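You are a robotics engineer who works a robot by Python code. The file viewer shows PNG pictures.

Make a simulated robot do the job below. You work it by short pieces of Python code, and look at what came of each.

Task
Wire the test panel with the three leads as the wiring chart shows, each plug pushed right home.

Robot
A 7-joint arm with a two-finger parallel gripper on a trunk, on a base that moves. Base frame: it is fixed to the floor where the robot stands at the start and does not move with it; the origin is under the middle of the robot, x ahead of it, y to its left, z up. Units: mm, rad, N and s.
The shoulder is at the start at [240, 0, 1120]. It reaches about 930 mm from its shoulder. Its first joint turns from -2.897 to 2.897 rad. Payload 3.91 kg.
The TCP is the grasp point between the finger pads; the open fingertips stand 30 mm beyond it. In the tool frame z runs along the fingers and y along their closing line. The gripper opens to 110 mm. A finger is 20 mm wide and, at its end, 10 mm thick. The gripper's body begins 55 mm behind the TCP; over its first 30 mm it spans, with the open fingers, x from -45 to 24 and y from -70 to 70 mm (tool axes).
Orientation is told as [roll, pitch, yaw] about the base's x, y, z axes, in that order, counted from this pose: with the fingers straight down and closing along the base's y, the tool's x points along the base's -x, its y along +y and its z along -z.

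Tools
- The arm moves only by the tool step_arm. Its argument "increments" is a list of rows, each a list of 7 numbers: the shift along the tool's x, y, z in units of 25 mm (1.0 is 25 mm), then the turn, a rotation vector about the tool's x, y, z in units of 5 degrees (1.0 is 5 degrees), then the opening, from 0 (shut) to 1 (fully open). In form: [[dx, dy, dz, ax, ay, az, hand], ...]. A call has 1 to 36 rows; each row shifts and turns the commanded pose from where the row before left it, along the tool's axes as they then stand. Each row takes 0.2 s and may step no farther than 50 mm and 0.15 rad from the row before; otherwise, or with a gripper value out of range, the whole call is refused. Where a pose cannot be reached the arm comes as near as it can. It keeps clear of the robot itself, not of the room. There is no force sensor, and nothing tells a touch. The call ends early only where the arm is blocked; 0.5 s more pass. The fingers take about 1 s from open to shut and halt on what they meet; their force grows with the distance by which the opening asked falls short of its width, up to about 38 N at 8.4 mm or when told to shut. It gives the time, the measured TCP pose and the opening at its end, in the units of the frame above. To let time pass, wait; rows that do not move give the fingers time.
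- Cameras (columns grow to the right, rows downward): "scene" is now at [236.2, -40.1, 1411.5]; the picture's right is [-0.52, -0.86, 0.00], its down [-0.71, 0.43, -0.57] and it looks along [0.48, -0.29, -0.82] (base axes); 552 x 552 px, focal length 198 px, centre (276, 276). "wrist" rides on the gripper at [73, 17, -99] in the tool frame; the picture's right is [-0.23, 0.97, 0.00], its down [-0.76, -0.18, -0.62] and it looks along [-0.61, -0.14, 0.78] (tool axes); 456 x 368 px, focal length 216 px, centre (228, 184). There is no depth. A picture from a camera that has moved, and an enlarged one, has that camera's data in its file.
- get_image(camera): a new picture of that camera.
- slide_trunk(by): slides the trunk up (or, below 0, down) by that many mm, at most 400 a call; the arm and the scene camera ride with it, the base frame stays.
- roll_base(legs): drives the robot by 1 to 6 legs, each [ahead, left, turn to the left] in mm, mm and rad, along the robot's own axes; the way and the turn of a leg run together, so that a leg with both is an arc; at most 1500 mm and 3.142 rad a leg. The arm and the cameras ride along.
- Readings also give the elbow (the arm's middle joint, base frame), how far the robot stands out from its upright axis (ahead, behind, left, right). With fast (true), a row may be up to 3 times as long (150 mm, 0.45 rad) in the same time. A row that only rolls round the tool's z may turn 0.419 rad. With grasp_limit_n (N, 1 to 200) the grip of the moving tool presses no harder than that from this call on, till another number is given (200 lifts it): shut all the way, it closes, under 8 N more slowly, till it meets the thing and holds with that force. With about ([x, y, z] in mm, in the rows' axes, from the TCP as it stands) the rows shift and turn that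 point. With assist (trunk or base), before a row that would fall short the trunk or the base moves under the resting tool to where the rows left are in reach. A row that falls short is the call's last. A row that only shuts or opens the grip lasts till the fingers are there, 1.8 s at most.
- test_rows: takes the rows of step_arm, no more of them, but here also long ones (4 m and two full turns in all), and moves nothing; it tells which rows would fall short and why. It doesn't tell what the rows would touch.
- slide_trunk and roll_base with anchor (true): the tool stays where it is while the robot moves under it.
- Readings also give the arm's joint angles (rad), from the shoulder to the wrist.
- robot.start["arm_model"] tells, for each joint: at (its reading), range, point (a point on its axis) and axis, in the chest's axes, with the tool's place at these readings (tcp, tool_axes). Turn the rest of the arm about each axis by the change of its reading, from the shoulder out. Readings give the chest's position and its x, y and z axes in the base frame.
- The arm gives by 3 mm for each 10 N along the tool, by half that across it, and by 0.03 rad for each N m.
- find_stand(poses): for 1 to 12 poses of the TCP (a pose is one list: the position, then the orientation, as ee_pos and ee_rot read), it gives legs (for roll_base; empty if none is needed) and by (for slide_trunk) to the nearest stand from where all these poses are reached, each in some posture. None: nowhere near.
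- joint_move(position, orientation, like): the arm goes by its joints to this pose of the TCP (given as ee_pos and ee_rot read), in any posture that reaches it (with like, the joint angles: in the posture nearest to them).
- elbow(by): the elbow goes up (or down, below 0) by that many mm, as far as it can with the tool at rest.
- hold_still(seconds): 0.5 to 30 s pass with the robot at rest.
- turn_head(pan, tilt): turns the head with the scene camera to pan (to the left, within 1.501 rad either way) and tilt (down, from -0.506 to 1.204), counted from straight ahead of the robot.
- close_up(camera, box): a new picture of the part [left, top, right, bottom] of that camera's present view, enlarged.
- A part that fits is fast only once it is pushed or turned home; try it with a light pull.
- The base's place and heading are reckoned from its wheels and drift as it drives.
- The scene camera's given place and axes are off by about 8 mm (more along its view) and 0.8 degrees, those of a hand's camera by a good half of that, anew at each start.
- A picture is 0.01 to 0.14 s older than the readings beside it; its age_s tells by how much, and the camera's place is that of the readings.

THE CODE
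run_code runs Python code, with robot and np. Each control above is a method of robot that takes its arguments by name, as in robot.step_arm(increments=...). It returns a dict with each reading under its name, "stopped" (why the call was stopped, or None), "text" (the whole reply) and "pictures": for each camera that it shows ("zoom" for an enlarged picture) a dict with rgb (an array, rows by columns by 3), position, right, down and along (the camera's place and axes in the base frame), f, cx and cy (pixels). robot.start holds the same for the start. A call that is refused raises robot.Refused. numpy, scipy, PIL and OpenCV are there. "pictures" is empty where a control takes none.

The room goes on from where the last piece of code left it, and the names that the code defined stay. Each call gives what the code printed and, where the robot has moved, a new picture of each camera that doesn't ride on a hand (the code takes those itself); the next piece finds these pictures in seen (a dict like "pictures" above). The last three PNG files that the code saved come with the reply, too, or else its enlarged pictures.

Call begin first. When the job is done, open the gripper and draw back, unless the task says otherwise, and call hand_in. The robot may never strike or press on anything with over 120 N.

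Request:
begin()

```text
The code runs in /workdir/runs/start0.
time_s: 0.0
ee_pos: [504.6, 155.2, 1103.7]
ee_rot: [0.002, -0.002, -0.002]
gripper_width: 110.2
joint angles: [-1.7, 1.719, 1.031, 2.299, 1.084, 1.854, 2.429]
elbow: [224.3, 355.7, 1190.0]
trunk travel left (down, up): [-635.0, 47.0]
robot x, y, heading: [3.4, -0.9, 0.004]
stands out: [554.0, 340.0, 428.0, 340.0]
chest position: [139.9, 0.3, 1121.5]
chest axes: [[1.0, 0.0, 0.0], [0.0, 1.0, 0.0], [0.0, 0.0, 1.0]]
head pan, tilt: [-0.545, 0.97]
at 0 s; pictures: scene
```

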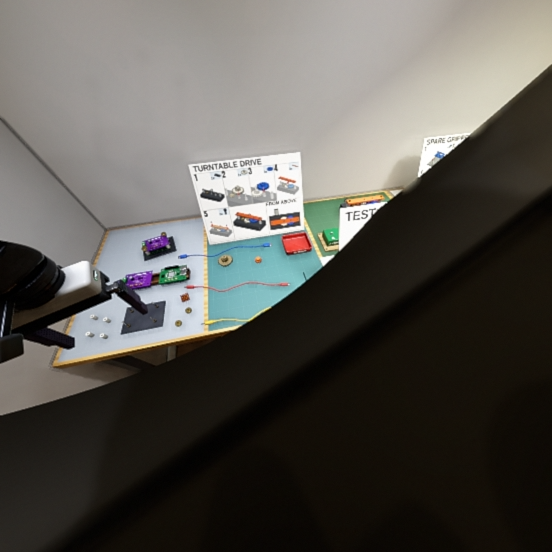

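```python
import pprint
for k,v in robot.start.items():
    if k not in('pictures',): print(k, v)
print(robot.start['pictures'].keys())
r=robot.close_up(camera='scene',box=[40,120,400,400])
r=robot.get_image(camera='wrist')
from PIL import Image
Image.fromarray(r['pictures']['wrist']['rgb']).save('w.png')
print(r['text'])
```

```text
stopped None
text time_s: 0.0
ee_pos: [504.6, 155.2, 1103.7]
ee_rot: [0.002, -0.002, -0.002]
gripper_width: 110.2
joint angles: [-1.7, 1.719, 1.031, 2.299, 1.084, 1.854, 2.429]
elbow: [224.3, 355.7, 1190.0]
trunk travel left (down, up): [-635.0, 47.0]
robot x, y, heading: [3.4, -0.9, 0.004]
stands out: [554.0, 340.0, 428.0, 340.0]
chest position: [139.9, 0.3, 1121.5]
chest axes: [[1.0, 0.0, 0.0], [0.0, 1.0, 0.0], [0.0, 0.0, 1.0]]
head pan, tilt: [-0.545, 0.97]
time_s 0.0
ee_pos [504.6, 155.2, 1103.7]
ee_rot [0.002, -0.002, -0.002]
gripper_width 110.2
joint angles [-1.7, 1.719, 1.031, 2.299, 1.084, 1.854, 2.429]
elbow [224.3, 355.7, 1190.0]
trunk travel left (down, up) [-635.0, 47.0]
robot x, y, heading [3.4, -0.9, 0.004]
stands out [554.0, 340.0, 428.0, 340.0]
chest position [139.9, 0.3, 1121.5]
chest axes [[1.0, 0.0, 0.0], [0.0, 1.0, 0.0], [0.0, 0.0, 1.0]]
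head pan, tilt [-0.545, 0.97]
arm_model {'at': [-1.69908, 1.71985, 1.03201, 2.2993, 1.08455, 1.85424, 2.42932], 'range': [[-2.86234, 2.86234], [-1.15192, 2.16421], [-2.56563, 2.56563], [0.03491, 2.56563], [-2.86234, 2.86234], [-2.00713, 2.00713], [-3.00197, 3.00197]], 'point': [[100.0, 0.0, 100.0], [100.0, 0.0, 0.0], [86.3, 105.9, 16.0], [84.8, 354.3, 71.4], [185.4, 308.6, 119.4], [363.3, 155.0, 187.9], [363.3, 155.0, 117.9]], 'axis': [[0.0, 0.0, -1.0], [0.9918, 0.128, 0.0], [-0.1266, 0.9808, 0.1486], [0.4925, 0.1921, -0.8488], [0.7268, -0.6274, 0.2796], [0.6535, 0.757, 0.0], [0.0, 0.0, -1.0]], 'slides': [False, False, False, False, False, False, False], 'tcp': [363.4, 155.0, -17.1], 'tool_axes': [[-1.0, -0.0001, 0.0], [-0.0001, 1.0, 0.0], [0.0, 0.0, -1.0]]}
dict_keys(['scene', 'wrist'])
taken
at 0 s; pictures: w.png
```

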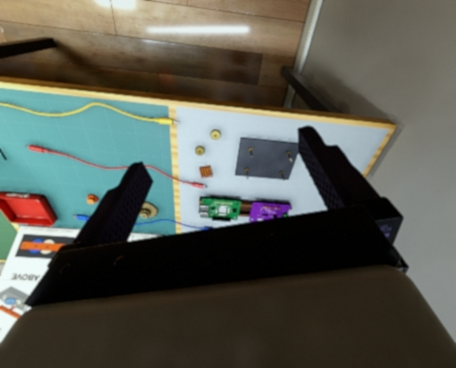

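```python
def save(rgb,name,s=1):
    im=Image.fromarray(rgb)
    if s!=1: im=im.resize((int(im.width*s),int(im.height*s)),Image.LANCZOS)
    im.save(name)
ims=[]
for pan,tilt in [(0,0.6),(-0.6,0.5),(-1.2,0.6)]:
    r=robot.turn_head(pan=pan,tilt=tilt)
    r=robot.get_image(camera='scene')
    p=r['pictures']['scene']
    print({k:v for k,v in p.items() if k!='rgb'})
    save(p['rgb'],f's{len(ims)}.png',1.5); ims.append(p)
```

```text
{'position': array([ 2.6700e+02, -1.0000e-01,  1.4441e+03]), 'right': array([-0.0015, -1.    ,  0.    ]), 'down': array([-0.5655,  0.0009, -0.8248]), 'along': array([ 0.8248, -0.0013, -0.5655]), 'f': 197.8, 'cx': 276.0, 'cy': 276.0, 'age_s': 0.116}
{'position': array([ 252.8,  -56.5, 1454.1]), 'right': array([-0.5637, -0.826 ,  0.    ]), 'down': array([-0.3951,  0.2696, -0.8782]), 'along': array([ 0.7253, -0.495 , -0.4784]), 'f': 197.8, 'cx': 276.0, 'cy': 276.0, 'age_s': 0.121}
{'position': array([ 205. ,  -90.5, 1444.3]), 'right': array([-0.9328, -0.3603,  0.    ]), 'down': array([-0.2031,  0.5259, -0.826 ]), 'along': array([ 0.2976, -0.7705, -0.5637]), 'f': 197.8, 'cx': 276.0, 'cy': 276.0, 'age_s': 0.125}
at 4 s; pictures: scene, s0.png, s1.png, s2.png
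```

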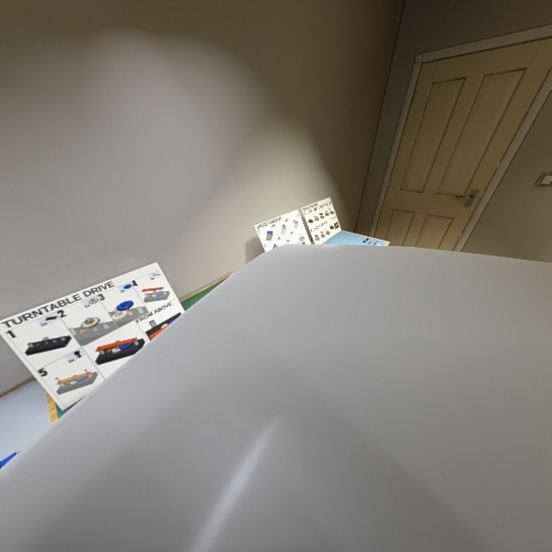

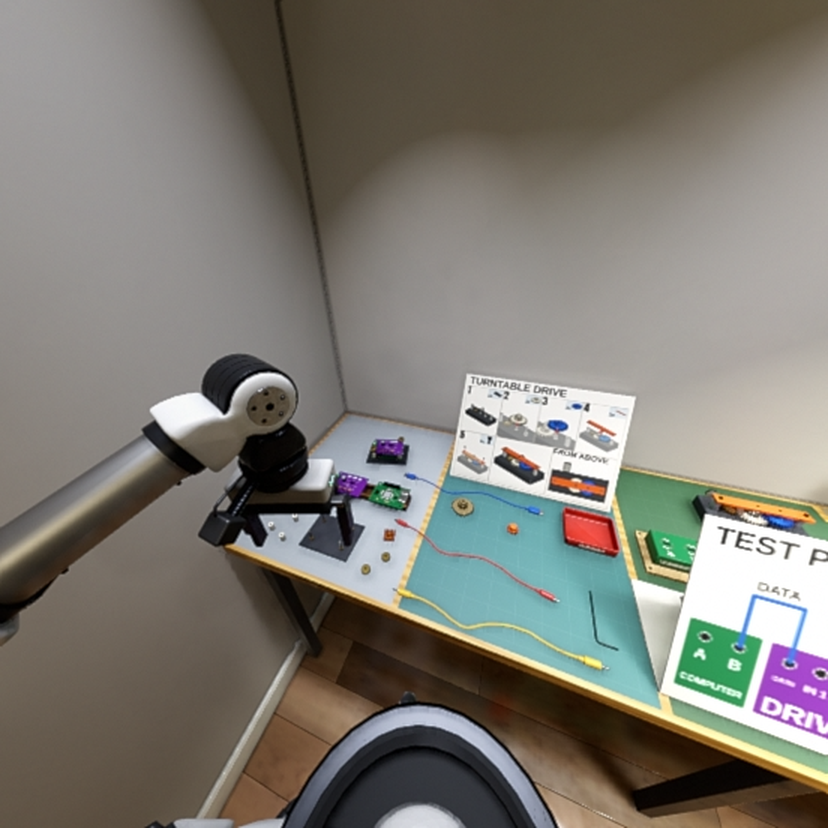

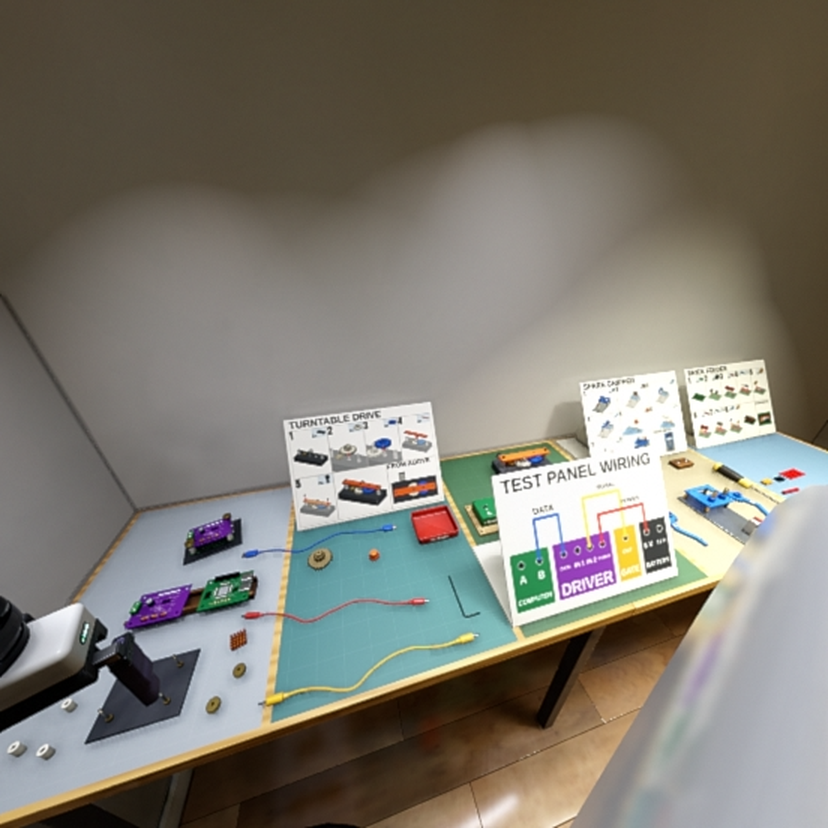

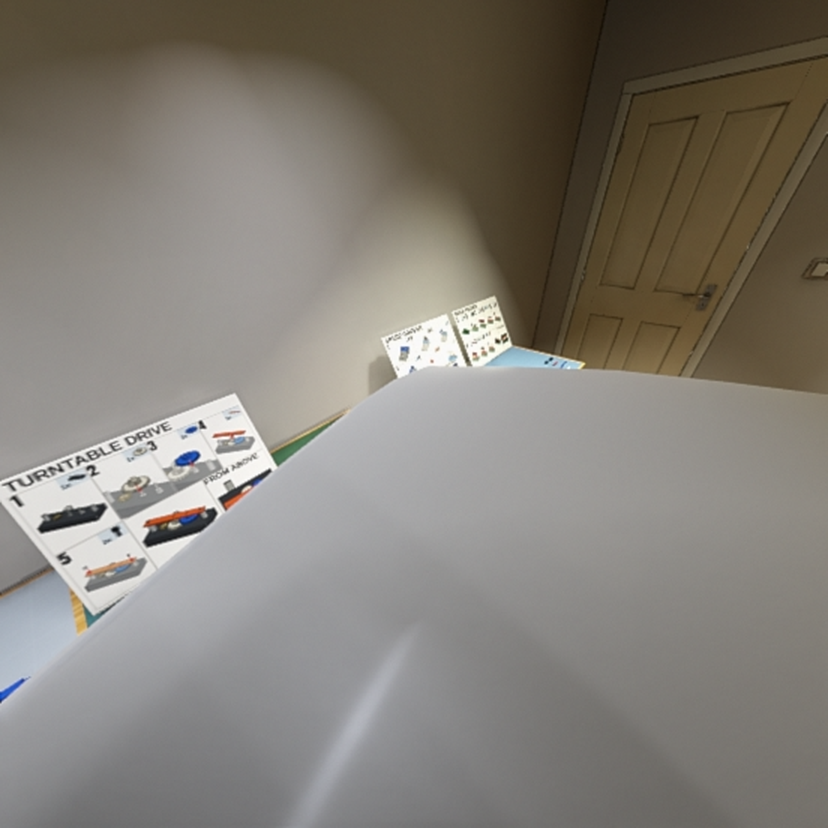

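```python
r=robot.turn_head(pan=-0.55,tilt=0.5)
r=robot.get_image(camera='scene'); S1=r['pictures']['scene']
r=robot.close_up(camera='scene',box=[320,280,480,440]); save(r['pictures']['zoom']['rgb'],'a.png')
print(r['pictures']['zoom']['rgb'].shape, {k:v for k,v in r['pictures']['zoom'].items() if k!='rgb'})
r=robot.close_up(camera='scene',box=[160,310,360,510]); save(r['pictures']['zoom']['rgb'],'b.png')
```

```text
(552, 552, 3) {'position': array([ 255.5,  -52.2, 1454. ]), 'right': array([-0.5218, -0.8531,  0.    ]), 'down': array([-0.409 ,  0.2502, -0.8776]), 'along': array([ 0.7486, -0.4579, -0.4794]), 'f': 682.3, 'cx': -151.8, 'cy': -13.8, 'age_s': 0.127}
at 6 s; pictures: scene, a.png, b.png
```

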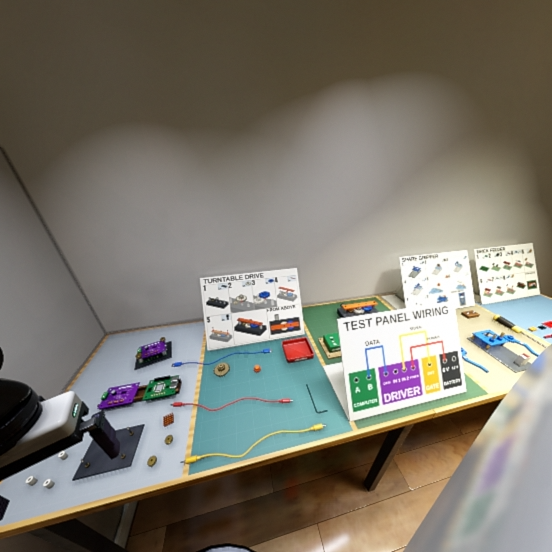

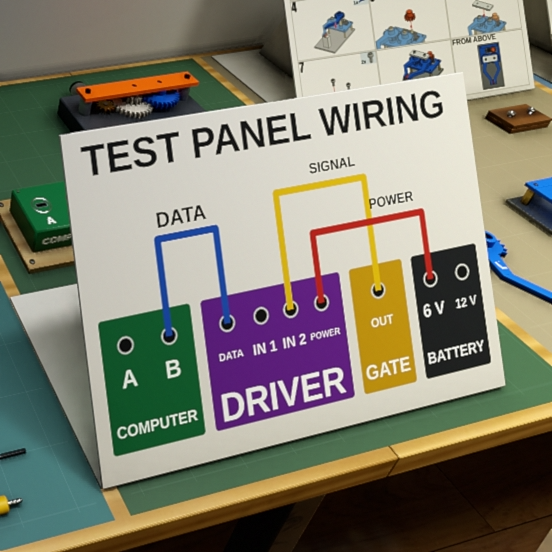

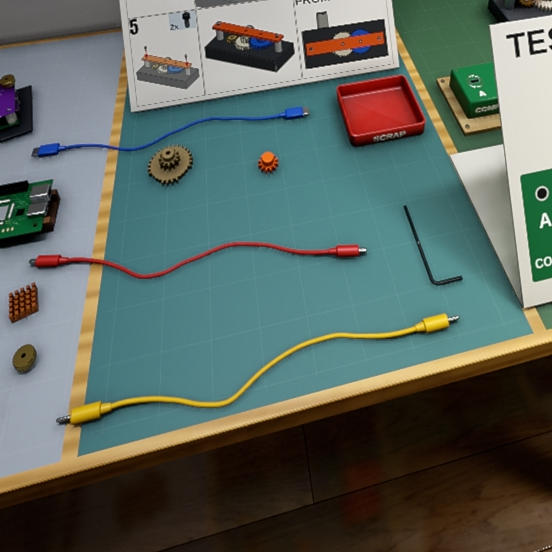

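```python
from scipy.spatial.transform import Rotation as Ro
import cv2
R0=np.diag([-1.,1,-1])
def Rof(rpy): return Ro.from_euler('xyz',rpy).as_matrix()@R0
def rpyof(R): return Ro.from_matrix(R@R0.T).as_euler('xyz')
def ray(p,u,v):
    d=np.array(p['along'])+(u-p['cx'])/p['f']*np.array(p['right'])+(v-p['cy'])/p['f']*np.array(p['down'])
    return np.array(p['position'],float), d/np.linalg.norm(d)
def onz(p,u,v,z):
    o,d=ray(p,u,v); return o+d*(z-o[2])/d[2]
def proj(p,X):
    d=np.array(X,float)-p['position']; z=d@p['along']
    return np.array([p['cx']+p['f']*(d@p['right'])/z,p['cy']+p['f']*(d@p['down'])/z])
def tri(obs):
    A=np.zeros((3,3));b=np.zeros(3)
    for p,u,v in obs:
        o,d=ray(p,u,v);M=np.eye(3)-np.outer(d,d);A+=M;b+=M@o
    X=np.linalg.solve(A,b)
    return X,[np.round(proj(p,X)-[u,v],1) for p,u,v in obs]
np.set_printoptions(precision=3,suppress=True,linewidth=150)
W0=robot.get_image(camera='wrist')['pictures']['wrist']
print({k:v for k,v in W0.items() if k!='rgb'})
print(tri([(W0,167,121),(S1,191,460)]))
print(tri([(W0,36,148),(S1,286,401)]))
print(tri([(W0,92,199),(S1,257,369)]))
print(tri([(W0,216,134),(S1,152,461)]))
```

```text
{'position': array([ 429.4,  171.7, 1203.1]), 'right': array([ 0.228,  0.974, -0.   ]), 'down': array([ 0.761, -0.178,  0.623]), 'along': array([ 0.607, -0.142, -0.782]), 'f': 215.5, 'cx': 228.0, 'cy': 184.0, 'age_s': 0.119}
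(array([560.255,  18.827, 796.564]), [array([-0.1, -2.1]), array([-0., -2.])])
(array([ 551.112, -269.15 ,  802.829]), [array([-0.4, -1.6]), array([-0.4, -1.1])])
(array([ 702.366, -240.851,  804.746]), [array([-0.5, -1.8]), array([-0.5, -1.2])])
(array([608.796, 104.5  , 797.712]), [array([-0.1, -1.6]), array([ 0. , -1.5])])
at 6 s; pictures: none, as the robot has not moved
```

```python
def ortho(p,x0,x1,y0,y1,z,res=1.0,grid=100):
    # image: up=+x, left=+y
    xs=np.arange(x1,x0,-res); ys=np.arange(y1,y0,-res)
    Y,X=np.meshgrid(ys,xs)
    D=np.stack([X,Y,np.full_like(X,z)],-1)-p['position']
    zz=D@p['along']; 
    u=p['cx']+p['f']*(D@p['right'])/zz; v=p['cy']+p['f']*(D@p['down'])/zz
    u[zz<=0]=-10
    im=cv2.remap(p['rgb'],(u-0.5).astype(np.float32),(v-0.5).astype(np.float32),cv2.INTER_CUBIC)
    im=np.ascontiguousarray(im)
    if grid:
        for x in np.arange(np.ceil(x0/grid)*grid,x1,grid):
            r=int((x1-x)/res); cv2.line(im,(0,r),(im.shape[1],r),(255,0,255),1); cv2.putText(im,str(int(x)),(2,r-2),0,0.4,(255,255,0),1)
        for y in np.arange(np.ceil(y0/grid)*grid,y1,grid):
            c=int((y1-y)/res); cv2.line(im,(c,0),(c,im.shape[0]),(255,0,255),1); cv2.putText(im,str(int(y)),(c+2,12),0,0.4,(255,255,0),1)
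    return im
save(ortho(S1,100,1200,-1200,500,795,1.5),'a.png')
```

```text
at 6 s; pictures: a.png
```

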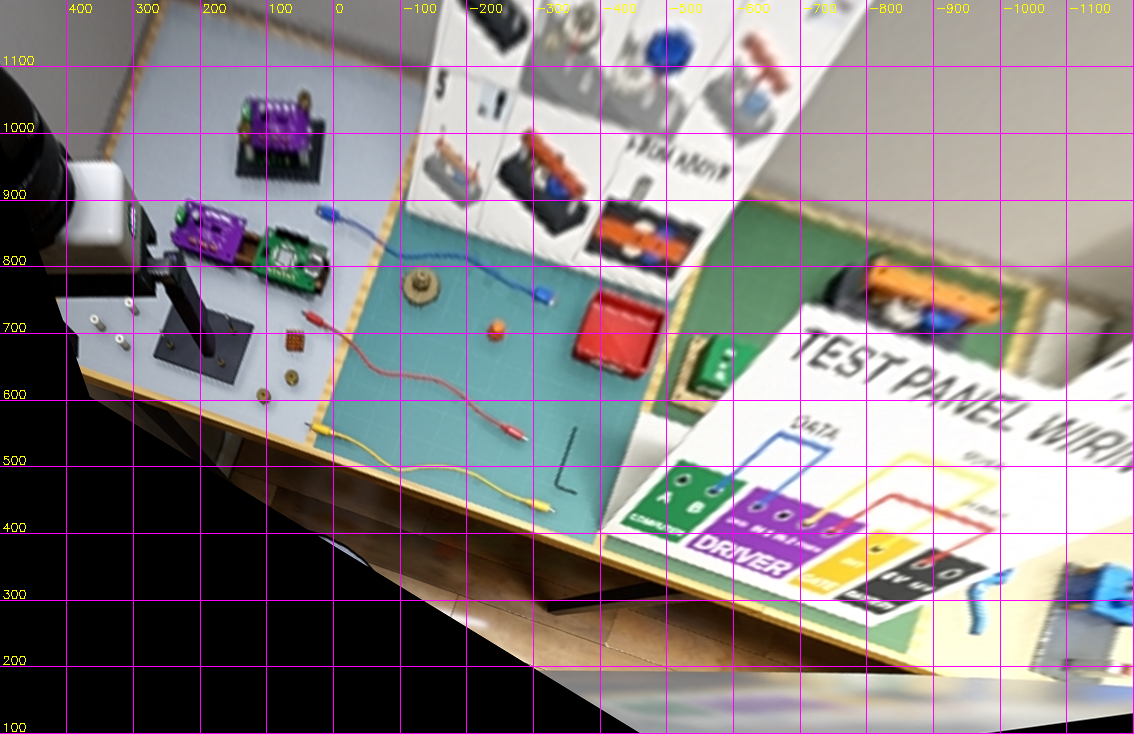

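```python
r=robot.roll_base(legs=[[0,0,-0.349],[0,-250,0]])
print(r['text'])
r=robot.turn_head(pan=-0.1,tilt=0.8)
S2=robot.get_image(camera='scene')['pictures']['scene']
save(S2['rgb'],'a.png',2)
```

```text
time_s: 9.3
ee_pos: [441.9, -261.4, 1103.9]
ee_rot: [-0.001, -0.002, -0.347]
gripper_width: 110.2
joint angles: [-1.7, 1.721, 1.031, 2.299, 1.086, 1.854, 2.429]
elbow: [247.4, 19.4, 1193.0]
trunk travel left (down, up): [-635.0, 47.0]
robot x, y, heading: [-84.4, -238.9, -0.351]
stands out: [555.0, 340.0, 428.0, 340.0]
chest position: [46.9, -283.9, 1120.8]
chest axes: [[0.9402, -0.3407, 0.0], [0.3407, 0.9402, -0.0005], [0.0002, 0.0004, 1.0]]
head pan, tilt: [-0.548, 0.499]
at 11 s; pictures: scene, a.png
```

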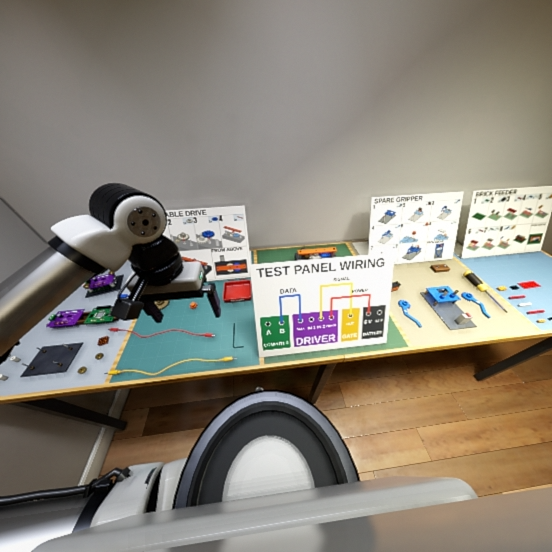

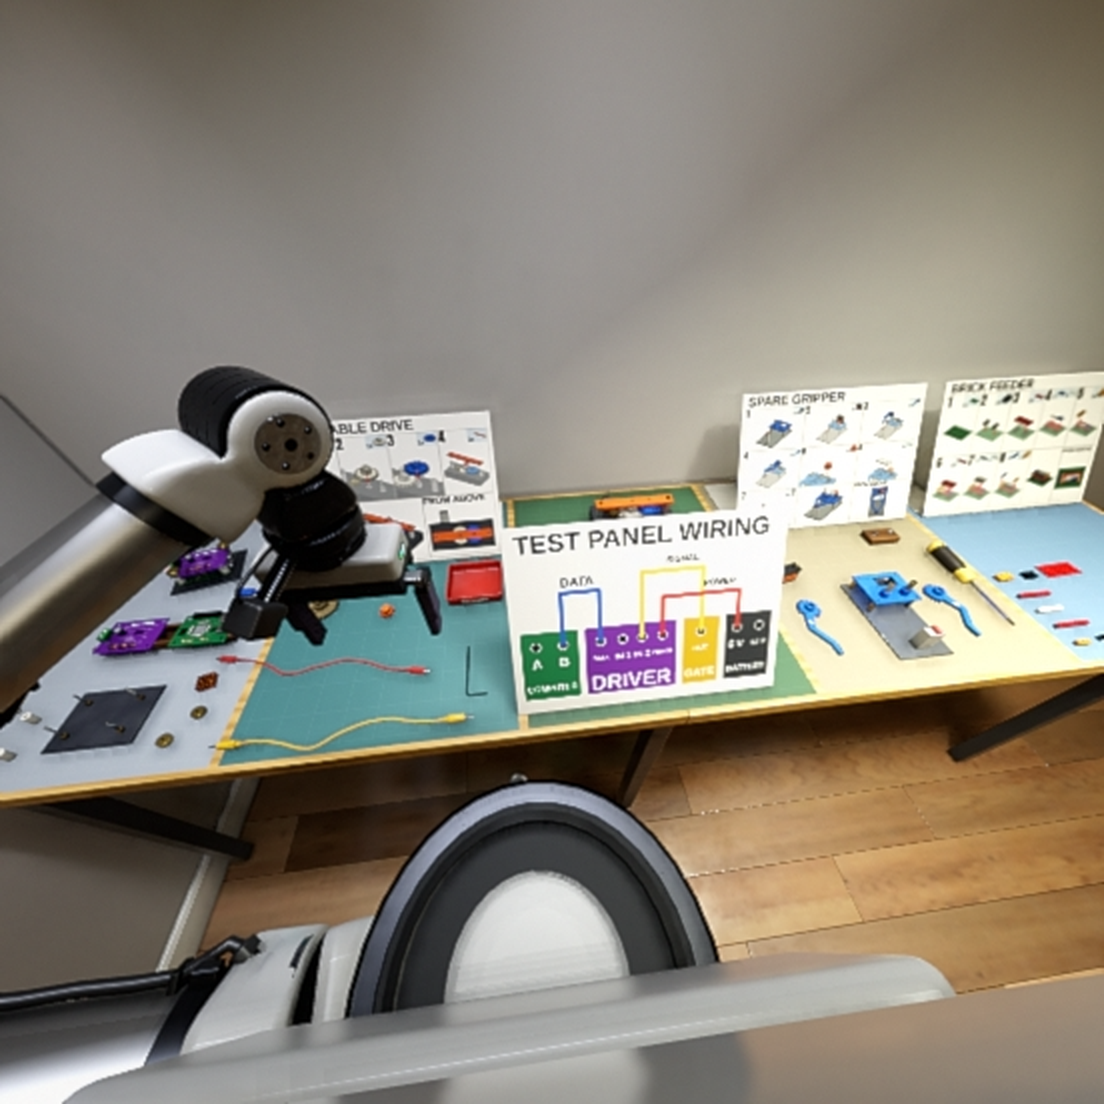

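```python
TH=-0.349
RT=Ro.from_euler('z',TH).as_matrix()   # table->base
def T(X): return RT.T@np.array(X,float)   # base->table
def B(X): return RT@np.array(X,float)
def toT(p):
    q=dict(p)
    for k in('position','right','down','along'): q[k]=T(p[k])
    return q
s1=toT(S1); s2=toT(S2)
print('TL',tri([(s1,337.5,319),(s2,251,265)]))
print('TR',tri([(s1,454,301),(s2,393.5,255)]))
print('BL',tri([(s1,349.5,421.5),(s2,259.5,358)]))
print('BR',tri([(s1,466.5,392),(s2,386.5,343)]))
print('turnt TR',tri([(s1,297,267),(s2,245,205.5)]))
print('gear',tri([(s1,257,369),(s2,193.5,305.5)]))
save(ortho(s2,350,1200,-1100,500,795,1.5),'a.png')
save(ortho(s1,350,1200,-1100,500,795,1.5),'b.png')
```

```text
TL (array([ 664.68 , -230.368, 1059.251]), [array([0.1, 0.8]), array([-0. , -0.8])])
TR (array([ 650.348, -624.355, 1076.502]), [array([0.3, 1.1]), array([ 0. , -1.3])])
BL (array([ 511.187, -232.324,  803.42 ]), [array([0.2, 0.6]), array([-0. , -0.5])])
BR (array([ 510.625, -641.574,  818.349]), [array([-0.2, -0.4]), array([0.1, 0.4])])
turnt TR (array([1013.509, -210.343, 1063.113]), [array([0., 1.]), array([-0. , -1.2])])
gear (array([737.524,  12.546, 801.586]), [array([0. , 0.4]), array([ 0. , -0.4])])
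at 11 s; pictures: a.png, b.png
```

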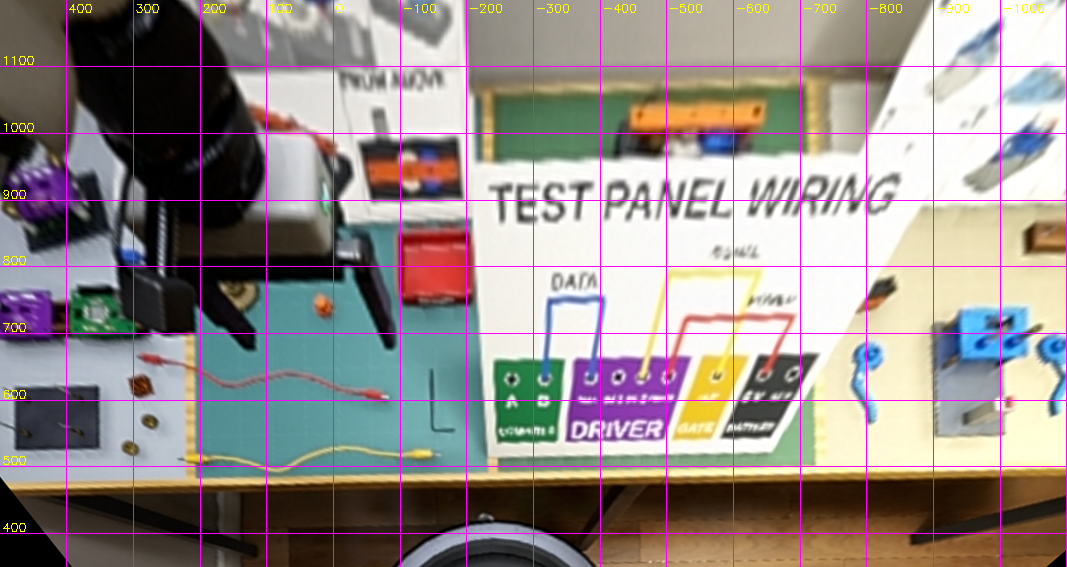

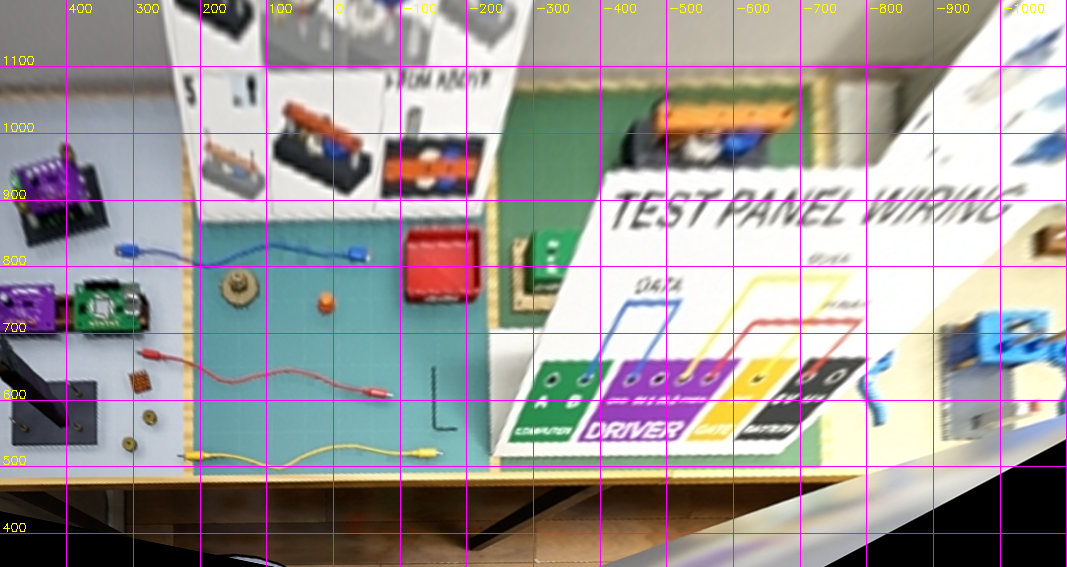

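```python
AM=robot.start['arm_model']
ST={'r':r,'grip':1.0}
def upd(r):
    if 'ee_pos' in r: ST['r']=r
    return r
def pose(r=None):
    r=r or ST['r']
    return T(r['ee_pos']), RT.T@Rof(r['ee_rot'])
def fk(q,r=None):
    r=r or ST['r']
    C=RT.T@np.array(r['chest axes']).T; c=T(r['chest position'])
    M=np.eye(4); pts=[];axs=[]
    for i in range(7):
        p=np.array(AM['point'][i]);a=np.array(AM['axis'][i]);a=a/np.linalg.norm(a)
        pts.append(M[:3,:3]@p+M[:3,3]);axs.append(M[:3,:3]@a)
        Ri=Ro.from_rotvec(a*(q[i]-AM['at'][i])).as_matrix()
        Mi=np.eye(4);Mi[:3,:3]=Ri;Mi[:3,3]=p-Ri@p
        M=M@Mi
    tcp=M[:3,:3]@np.array(AM['tcp'])+M[:3,3]
    R=M[:3,:3]@np.array(AM['tool_axes']).T
    return C@tcp+c, C@R, np.array([C@p+c for p in pts]), np.array([C@a for a in axs])
def rows_to(p0,R0_,p1,R1,grip,step=25.,astep=0.10,n=None):
    w=Ro.from_matrix(R0_.T@R1).as_rotvec(); d=np.array(p1,float)-p0
    if n is None: n=max(1,int(np.ceil(max(np.linalg.norm(d)/step,np.linalg.norm(w)/astep))))
    rows=[];R=R0_.copy()
    dR=Ro.from_rotvec(w/n).as_matrix()
    for i in range(n):
        rows.append([float(x) for x in list(R.T@d/n/25)+list(np.degrees(w/n)/5)+[grip]]); R=R@dR
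    return rows
def status(r=None):
    r=r or ST['r']; p,R=pose(r)
    print('t',r['time_s'],'tcp',p.round(1),'z',R[:,2].round(3),'x',R[:,0].round(3),'w',r['gripper_width'],'q',r['joint angles'],'elb',T(r['elbow']).round(0),'stop',r['stopped'])
def run(rows,**kw):
    for i in range(0,len(rows),36):
        r=upd(robot.step_arm(increments=rows[i:i+36],**kw))
        if r['stopped']: print('STOPPED',r['stopped']); print(r['text']); break
    return r
def moveto(p1,R1=None,grip=None,step=25.,astep=0.10,quiet=False,**kw):
    p0,Rc=pose()
    if R1 is None: R1=Rc
    if grip is not None: ST['grip']=grip
    r=run(rows_to(p0,Rc,p1,R1,ST['grip'],step,astep),**kw)
    if not quiet: status()
    return r
def Rz_(zdir,xhint):
    z=np.array(zdir,float);z/=np.linalg.norm(z);x=np.array(xhint,float);x=x-z*(x@z);x/=np.linalg.norm(x)
    return np.stack([x,np.cross(z,x),z],1)
def wrist():
    r=robot.get_image(camera='wrist'); p=toT(r['pictures']['wrist']); p['pose']=pose(); return p
def zoom(box,cam='wrist'):
    r=robot.close_up(camera=cam,box=[float(b) for b in box]); p=toT(r['pictures']['zoom']); p['pose']=pose(); return p
def scene():
    return toT(robot.get_image(camera='scene')['pictures']['scene'])
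upd(robot.hold_still(seconds=0.5)); status()
print(fk(ST['r']['joint angles']))
r=upd(robot.slide_trunk(by=40)); print(r['text'])
p,R=pose()
r=moveto([560,-100,1200],R0); print(r['text'])
```

```text
t 11.2 tcp [ 504.4  -95.9 1103.8] z [ 0.002 -0.001 -1.   ] x [-1.    -0.002 -0.002] w 110.2 q [-1.7, 1.719, 1.031, 2.299, 1.084, 1.854, 2.429] elb [ 226.  103. 1193.] stop None
(array([ 504.343,  -95.363, 1104.124]), array([[-1.   , -0.003,  0.001],
       [-0.003,  1.   , -0.001],
       [-0.001, -0.001, -1.   ]]), array([[ 241.22 , -250.813, 1221.   ],
       [ 241.22 , -250.813, 1121.   ],
       [ 227.292, -144.933, 1136.909],
       [ 225.236,  103.495, 1192.13 ],
       [ 325.88 ,   58.064, 1240.286],
       [ 504.038,  -95.072, 1309.124],
       [ 504.108,  -95.172, 1239.124]]), array([[ 0.   ,  0.   , -1.   ],
       [ 0.991,  0.13 ,  0.   ],
       [-0.129,  0.981,  0.148],
       [ 0.493,  0.192, -0.848],
       [ 0.728, -0.625,  0.281],
       [ 0.652,  0.758, -0.   ],
       [ 0.001, -0.001, -1.   ]]))
time_s: 12.2
ee_pos: [442.3, -261.6, 1142.5]
ee_rot: [-0.001, -0.002, -0.347]
gripper_width: 110.2
joint angles: [-1.698, 1.723, 1.026, 2.295, 1.079, 1.857, 2.429]
elbow: [246.8, 20.6, 1227.2]
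trunk travel left (down, up): [-675.0, 7.0]
robot x, y, heading: [-84.5, -239.2, -0.351]
stands out: [555.0, 340.0, 428.0, 340.0]
chest position: [48.0, -284.3, 1156.8]
chest axes: [[0.9401, -0.3408, -0.0002], [0.3408, 0.9401, -0.0001], [0.0002, 0.0, 1.0]]
head pan, tilt: [-0.098, 0.799]
t 13.5 tcp [ 559.1 -101.2 1199.4] z [-0.003 -0.    -1.   ] x [-1.     0.     0.003] w 110.2 q [-1.569, 1.888, 1.045, 2.07, 1.021, 1.845, 2.478] elb [ 272.   86. 1290.] stop None
time_s: 13.5
ee_pos: [490.8, -286.3, 1199.4]
ee_rot: [0.0, 0.003, -0.349]
gripper_width: 110.2
joint angles: [-1.569, 1.888, 1.045, 2.07, 1.021, 1.845, 2.478]
elbow: [284.9, -12.3, 1290.4]
joints allow a turn about the tool's z of: [0.524, -0.349]
trunk travel left (down, up): [-675.0, 7.0]
robot x, y, heading: [-84.6, -239.2, -0.351]
stands out: [610.0, 340.0, 412.0, 340.0]
chest position: [45.1, -283.9, 1160.7]
chest axes: [[0.9401, -0.3408, 0.0], [0.3408, 0.9401, 0.0], [0.0, 0.0, 1.0]]
head pan, tilt: [-0.098, 0.799]
at 13 s; pictures: scene
```

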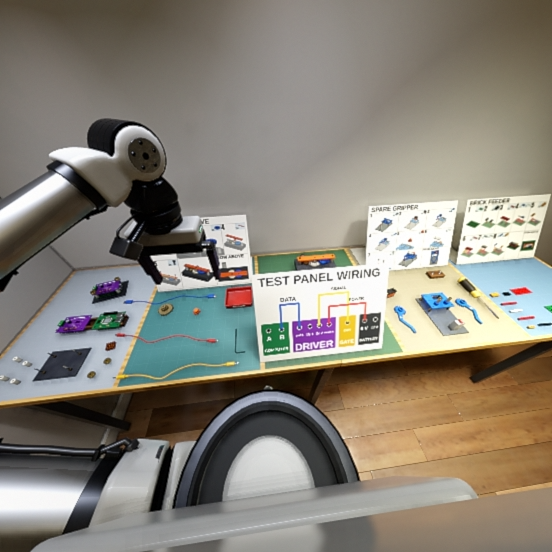

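```python
r=moveto([790,-430,1180],R0); print(r['text'])
W1=wrist(); save(W1['rgb'],'a.png',2)
print(proj(W1,[800,-450,825]))
```

```text
t 17.4 tcp [ 790.2 -429.1 1182. ] z [-0.001 -0.    -1.   ] x [-1.    -0.001  0.001] w 110.2 q [-0.375, 1.991, 1.501, 1.272, 1.183, 1.756, 2.194] elb [ 562. -165. 1306.] stop None
time_s: 17.4
ee_pos: [595.8, -673.4, 1182.0]
ee_rot: [0.0, 0.001, -0.348]
gripper_width: 110.2
joint angles: [-0.375, 1.991, 1.501, 1.272, 1.183, 1.756, 2.194]
elbow: [471.5, -347.1, 1306.2]
joints allow a turn about the tool's z of: [0.873, -5.236]
trunk travel left (down, up): [-675.0, 7.0]
robot x, y, heading: [-84.6, -239.2, -0.351]
stands out: [840.0, 340.0, 340.0, 340.0]
chest position: [47.0, -284.8, 1159.1]
chest axes: [[0.9401, -0.3408, 0.0001], [0.3408, 0.9401, -0.0001], [0.0, 0.0001, 1.0]]
head pan, tilt: [-0.098, 0.799]
[219.35   72.782]
at 17 s; pictures: scene, a.png
```

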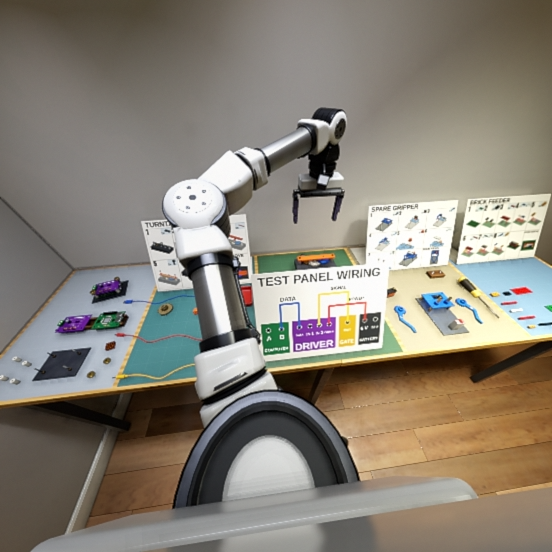

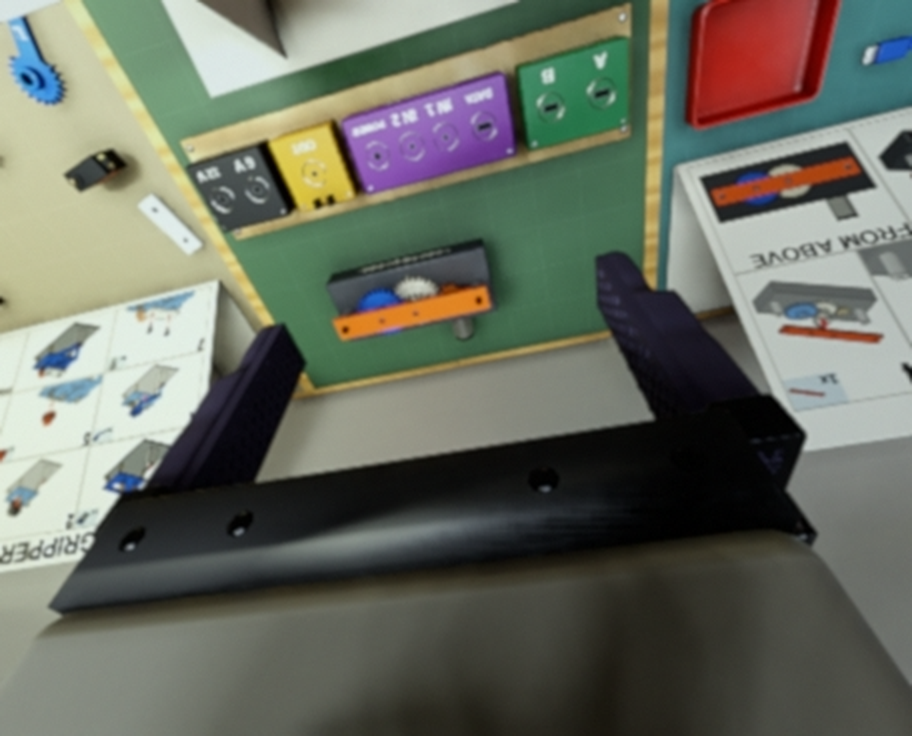

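```python
Z1=[zoom([240,5,330,90]),zoom([165,25,265,110]),zoom([88,50,185,130])]
for z,n in zip(Z1,'abc'): save(z['rgb'][::-1,::-1].copy(),n+'.png',2); print(z['rgb'].shape,z['f'],z['cx'],z['cy'])
```

```text
(368, 456, 3) 933.1 -18.8 775.0
(368, 456, 3) 933.1 284.3 688.4
(368, 456, 3) 991.4 648.9 616.4
at 17 s; pictures: a.png, b.png, c.png
```

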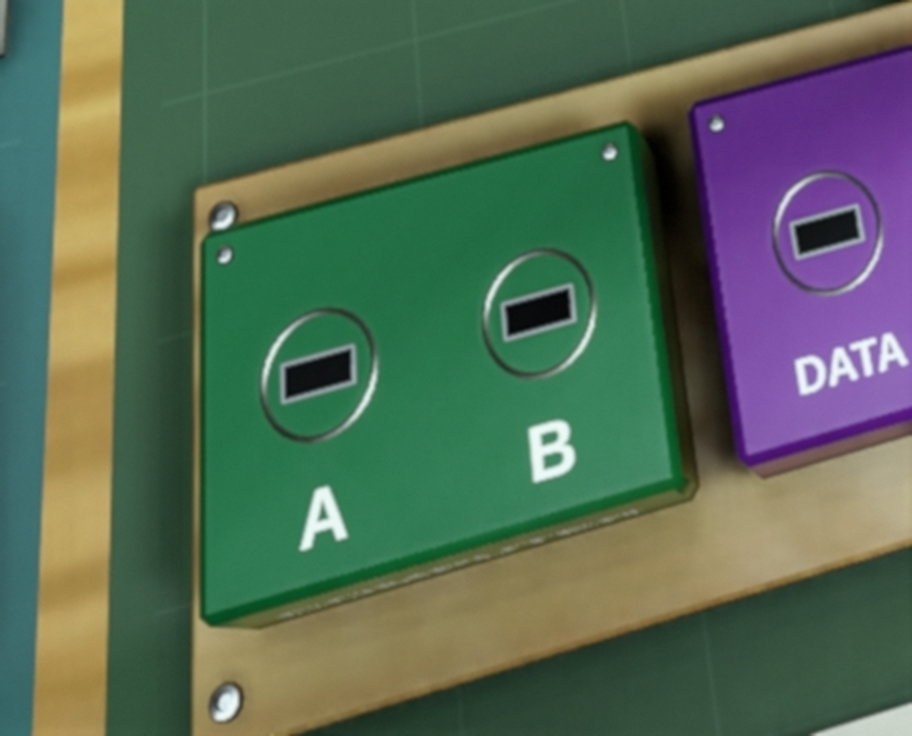

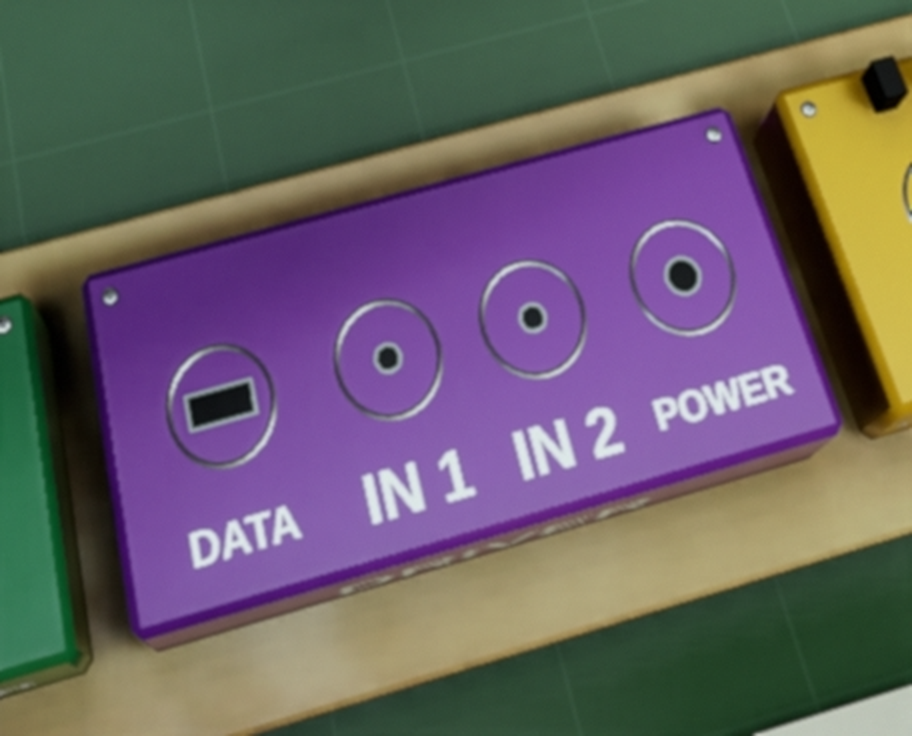

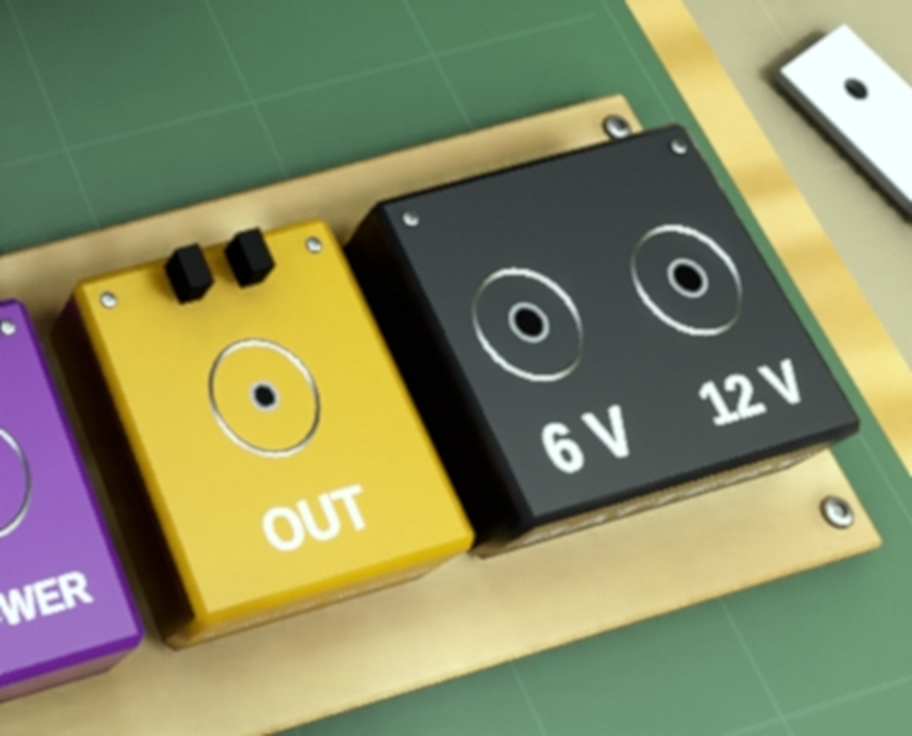

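```python
p,R=pose()
rr=robot.test_rows(increments=rows_to(p,R,[860,-430,1050],R0,1.0))
print(rr)
save(ortho(W1,680,1100,-800,-150,830,0.6,50),'a.png')
```

```text
{'stopped': None, 'text': 'every row is in reach', 'every row is in reach': '', 'pictures': {}}
at 17 s; pictures: scene, a.png
```

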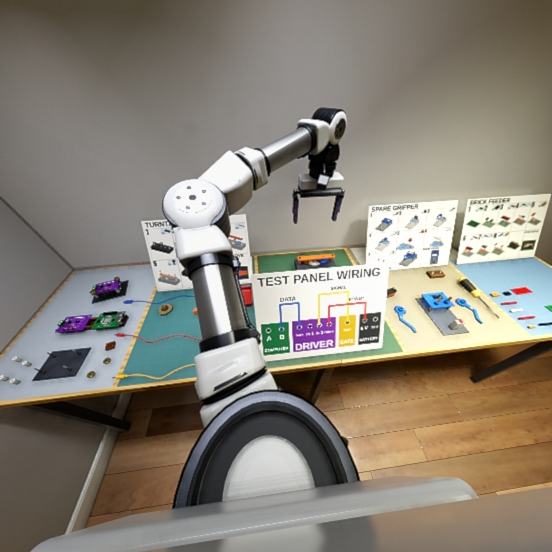

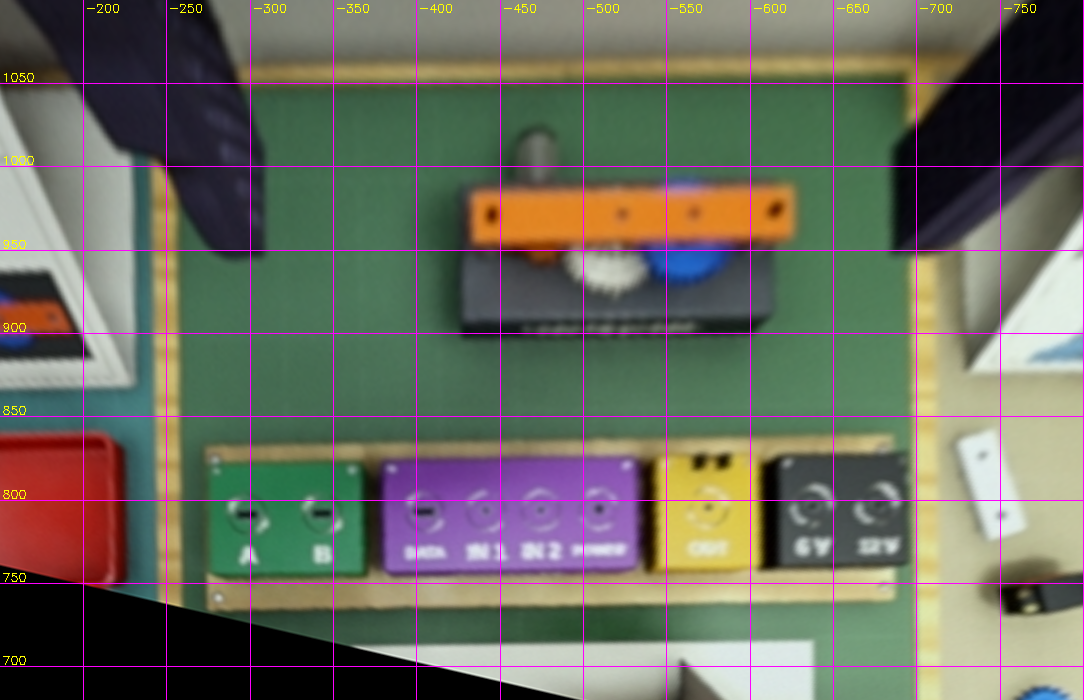

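```python
SOCK={'A':[791,-298,830],'B':[792,-342,830],'DATA':[793,-405,830],'IN1':[793,-441,830],'IN2':[794,-474,830],'PWR':[794,-509,830],'OUT':[796,-575,830],'6V':[796,-637,830],'12V':[797,-677,830]}
SOCK={k:np.array(v,float) for k,v in SOCK.items()}
def zoom_at(p,X,half=38):
    u,v=proj(p,X); hh=half*368/456
    u=np.clip(u,half,456-half); v=np.clip(v,hh,368-hh)
    return zoom([u-half,v-hh,u+half,v+hh])
def patch(z,X,half=16,res=0.1):
    return ortho(z,X[0]-half,X[0]+half,X[1]-half,X[1]+half,X[2],res,0)
def find_sock(z,X,half=16,res=0.1):
    im=patch(z,X,half,res); g=cv2.GaussianBlur(im.astype(np.float32).max(2),(0,0),2)
    n=g.shape[0]
    best=None
    yy,xx=np.mgrid[:n,:g.shape[1]]
    g2=cv2.GaussianBlur(g,(0,0),8)
    g2[np.hypot(yy-n/2,xx-n/2)*res>9]=999
    r0,c0=np.unravel_index(np.argmin(g2),g.shape)
    lo=g[r0,c0]; near=np.hypot(yy-r0,xx-c0)*res<4.5
    hi=np.percentile(g[near],93)
    m=(g<lo+(hi-lo)*0.45).astype(np.uint8)
    nl,lab,st,cen=cv2.connectedComponentsWithStats(m,connectivity=4)
    k=lab[r0,c0]; c,r_=cen[k]
    P=np.array([X[0]+half-r_*res,X[1]+half-c*res,X[2]])
    im=im.copy(); cv2.drawMarker(im,(int(c),int(r_)),(255,0,0),0,20,1)
    return P,st[k,2]*res,st[k,3]*res,im
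OBS=[]
def survey(names=None):
    w=wrist(); tiles=[]
    for k in names or SOCK:
        u,v=proj(w,SOCK[k])
        if not(12<u<444 and 12<v<225) or (SOCK[k]-w['position'])@w['along']<0: continue
        z=zoom_at(w,SOCK[k]); P,wd,ht,im=find_sock(z,SOCK[k])
        OBS.append(dict(k=k,z=z,uv=proj(z,P),wd=wd,ht=ht,view=ST.get('view',0)))
        cv2.putText(im,k,(3,15),0,0.6,(255,255,255),1); tiles.append(cv2.resize(im,(160,160),interpolation=cv2.INTER_AREA))
        print(k,P.round(1),round(wd,1),round(ht,1))
    ST['view']=ST.get('view',0)+1
    while len(tiles)<9: tiles.append(np.zeros((160,160,3),np.uint8))
    return w,np.hstack(tiles)
def Ryaw(deg,tilt=0):
    # camera side at yaw; tilt>0 swings fingers towards camera side
    return Ro.from_euler('z',deg,degrees=True).as_matrix()@R0@Ro.from_euler('y',tilt,degrees=True).as_matrix()
w,t1=survey()
moveto([880,-450,1070],R0); w,t2=survey(); save(w['rgb'],'b.png',1.5)
save(np.vstack([t1,t2]),'a.png')
```

```text
A [ 791.5 -298.3  830. ] 13.1 5.5
B [ 792.2 -343.2  830. ] 13.1 5.5
DATA [ 793.2 -404.5  830. ] 13.2 5.5
IN1 [ 793.8 -441.4  830. ] 4.2 4.0
IN2 [ 794.3 -474.2  830. ] 4.3 4.2
PWR [ 794.8 -509.1  830. ] 6.3 6.2
OUT [ 795.9 -574.8  830. ] 4.3 4.2
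6V [ 796.9 -637.5  830. ] 6.1 6.0
12V [ 797.5 -676.6  830. ] 6.0 6.0
t 19.2 tcp [ 880.2 -450.7 1070.5] z [ 0.001 -0.002 -1.   ] x [-1.    -0.001 -0.001] w 110.2 q [-0.15, 1.799, 1.655, 0.897, 1.34, 1.649, 2.396] elb [ 595. -234. 1239.] stop None
PWR [ 794.1 -509.4  830. ] 5.8 6.3
OUT [ 794.7 -575.1  830. ] 4.7 4.5
6V [ 795.6 -638.6  830. ] 6.6 6.5
12V [ 796.2 -678.1  830. ] 6.5 6.4
at 19 s; pictures: scene, b.png, a.png
```

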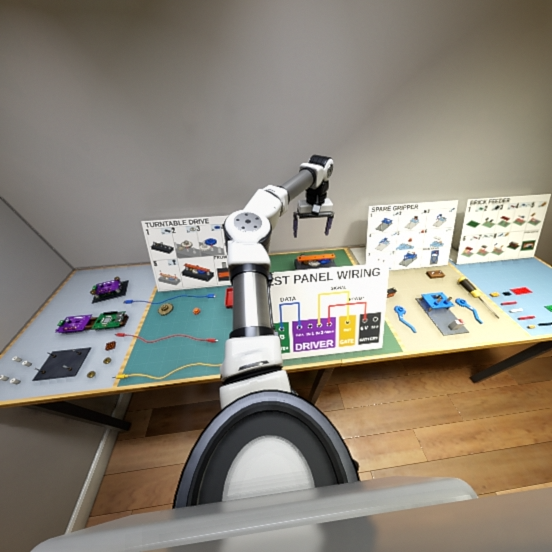

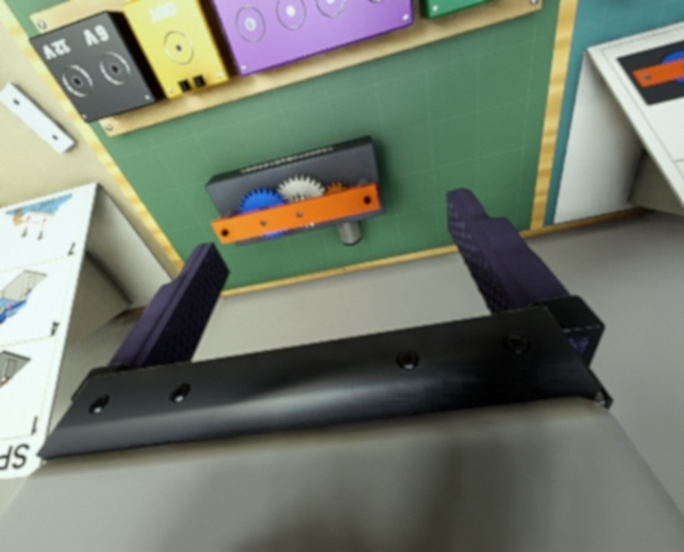

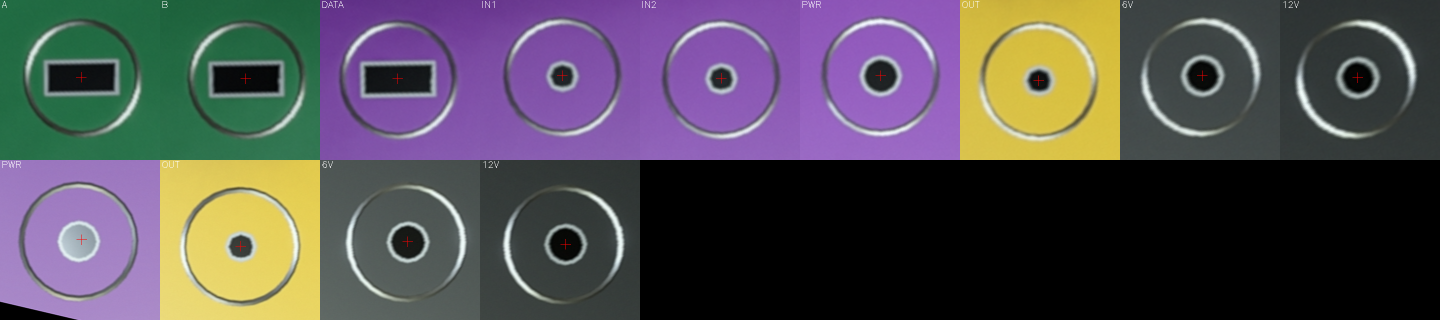

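```python
OBS=[o for o in OBS if not(o['view']==1 and o['k']=='PWR')]
ts=[]
moveto([820,-470,1130],Ryaw(45)); w,t=survey(); ts.append(t)
moveto([790,-440,1130],Ryaw(90)); w,t=survey(); ts.append(t)
moveto([760,-440,1130],Ryaw(140)); w,t=survey(); ts.append(t)
moveto([770,-480,1120],Ryaw(185)); w,t=survey(); ts.append(t); save(w['rgb'],'b.png',2)
save(np.vstack(ts),'a.png')
```

```text
t 21.3 tcp [ 820.3 -468.9 1127.7] z [ 0.004  0.006 -1.   ] x [-0.709 -0.705 -0.007] w 110.2 q [-0.236, 1.944, 1.642, 1.152, 1.206, 1.662, 1.442] elb [ 576. -204. 1292.] stop None
A [ 794.5 -288.4  830. ] 12.9 5.4
B [ 795.2 -333.4  830. ] 13.0 5.5
DATA [ 796.2 -395.2  830. ] 12.6 5.6
IN1 [ 796.7 -431.8  830. ] 4.2 4.1
IN2 [ 797.2 -464.6  830. ] 4.4 4.2
PWR [ 797.7 -499.5  830. ] 6.6 6.5
t 23.4 tcp [ 790.4 -441.  1131. ] z [ 0.002 -0.002 -1.   ] x [ 0.001 -1.     0.002] w 110.2 q [-0.377, 1.969, 1.592, 1.349, 1.178, 1.635, 0.59] elb [ 563. -161. 1298.] stop None
A [ 791.  -298.9  830. ] 32.0 32.0
B [ 793.6 -329.7  830. ] 7.6 5.7
DATA [ 803. -395.  830.] 10.5 10.4
IN1 [ 803.5 -432.   830. ] 11.6 11.8
IN2 [ 803.4 -465.5  830. ] 11.6 13.3
PWR [ 794.5 -520.3  830. ] 10.2 32.0
t 25.6 tcp [ 759.8 -440.7 1130. ] z [-0.009 -0.003 -1.   ] x [ 0.764 -0.645 -0.005] w 110.2 q [-0.433, 1.96, 1.539, 1.473, 1.176, 1.641, -0.358] elb [ 554. -143. 1300.] stop None
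A [ 803.2 -300.7  830. ] 32.0 12.3
B [ 792.2 -353.   830. ] 10.2 32.0
DATA [ 783.9 -404.6  830. ] 32.0 21.7
IN1 [ 781.3 -444.4  830. ] 7.9 12.9
IN2 [ 787.7 -480.2  830. ] 13.6 21.4
t 27.7 tcp [ 769.7 -478.4 1119.9] z [ 0.003  0.001 -1.   ] x [0.996 0.086 0.003] w 110.2 q [-0.321, 1.963, 1.602, 1.391, 1.182, 1.611, -1.157] elb [ 567. -178. 1296.] stop None
A [ 789.3 -289.2  830. ] 21.3 32.0
B [ 792.2 -353.1  830. ] 9.8 32.0
DATA [ 793.5 -405.2  830. ] 32.0 32.0
IN1 [ 787.7 -448.5  830. ] 14.4 15.1
IN2 [ 787.  -481.8  830. ] 12.5 14.7
PWR [ 795.6 -519.8  830. ] 5.2 30.9
OUT [ 796.3 -587.4  830. ] 7.4 32.0
6V [ 806.4 -644.5  830. ] 24.2 16.0
12V [ 797.7 -676.   830. ] 1.7 32.0
at 28 s; pictures: scene, b.png, a.png
```

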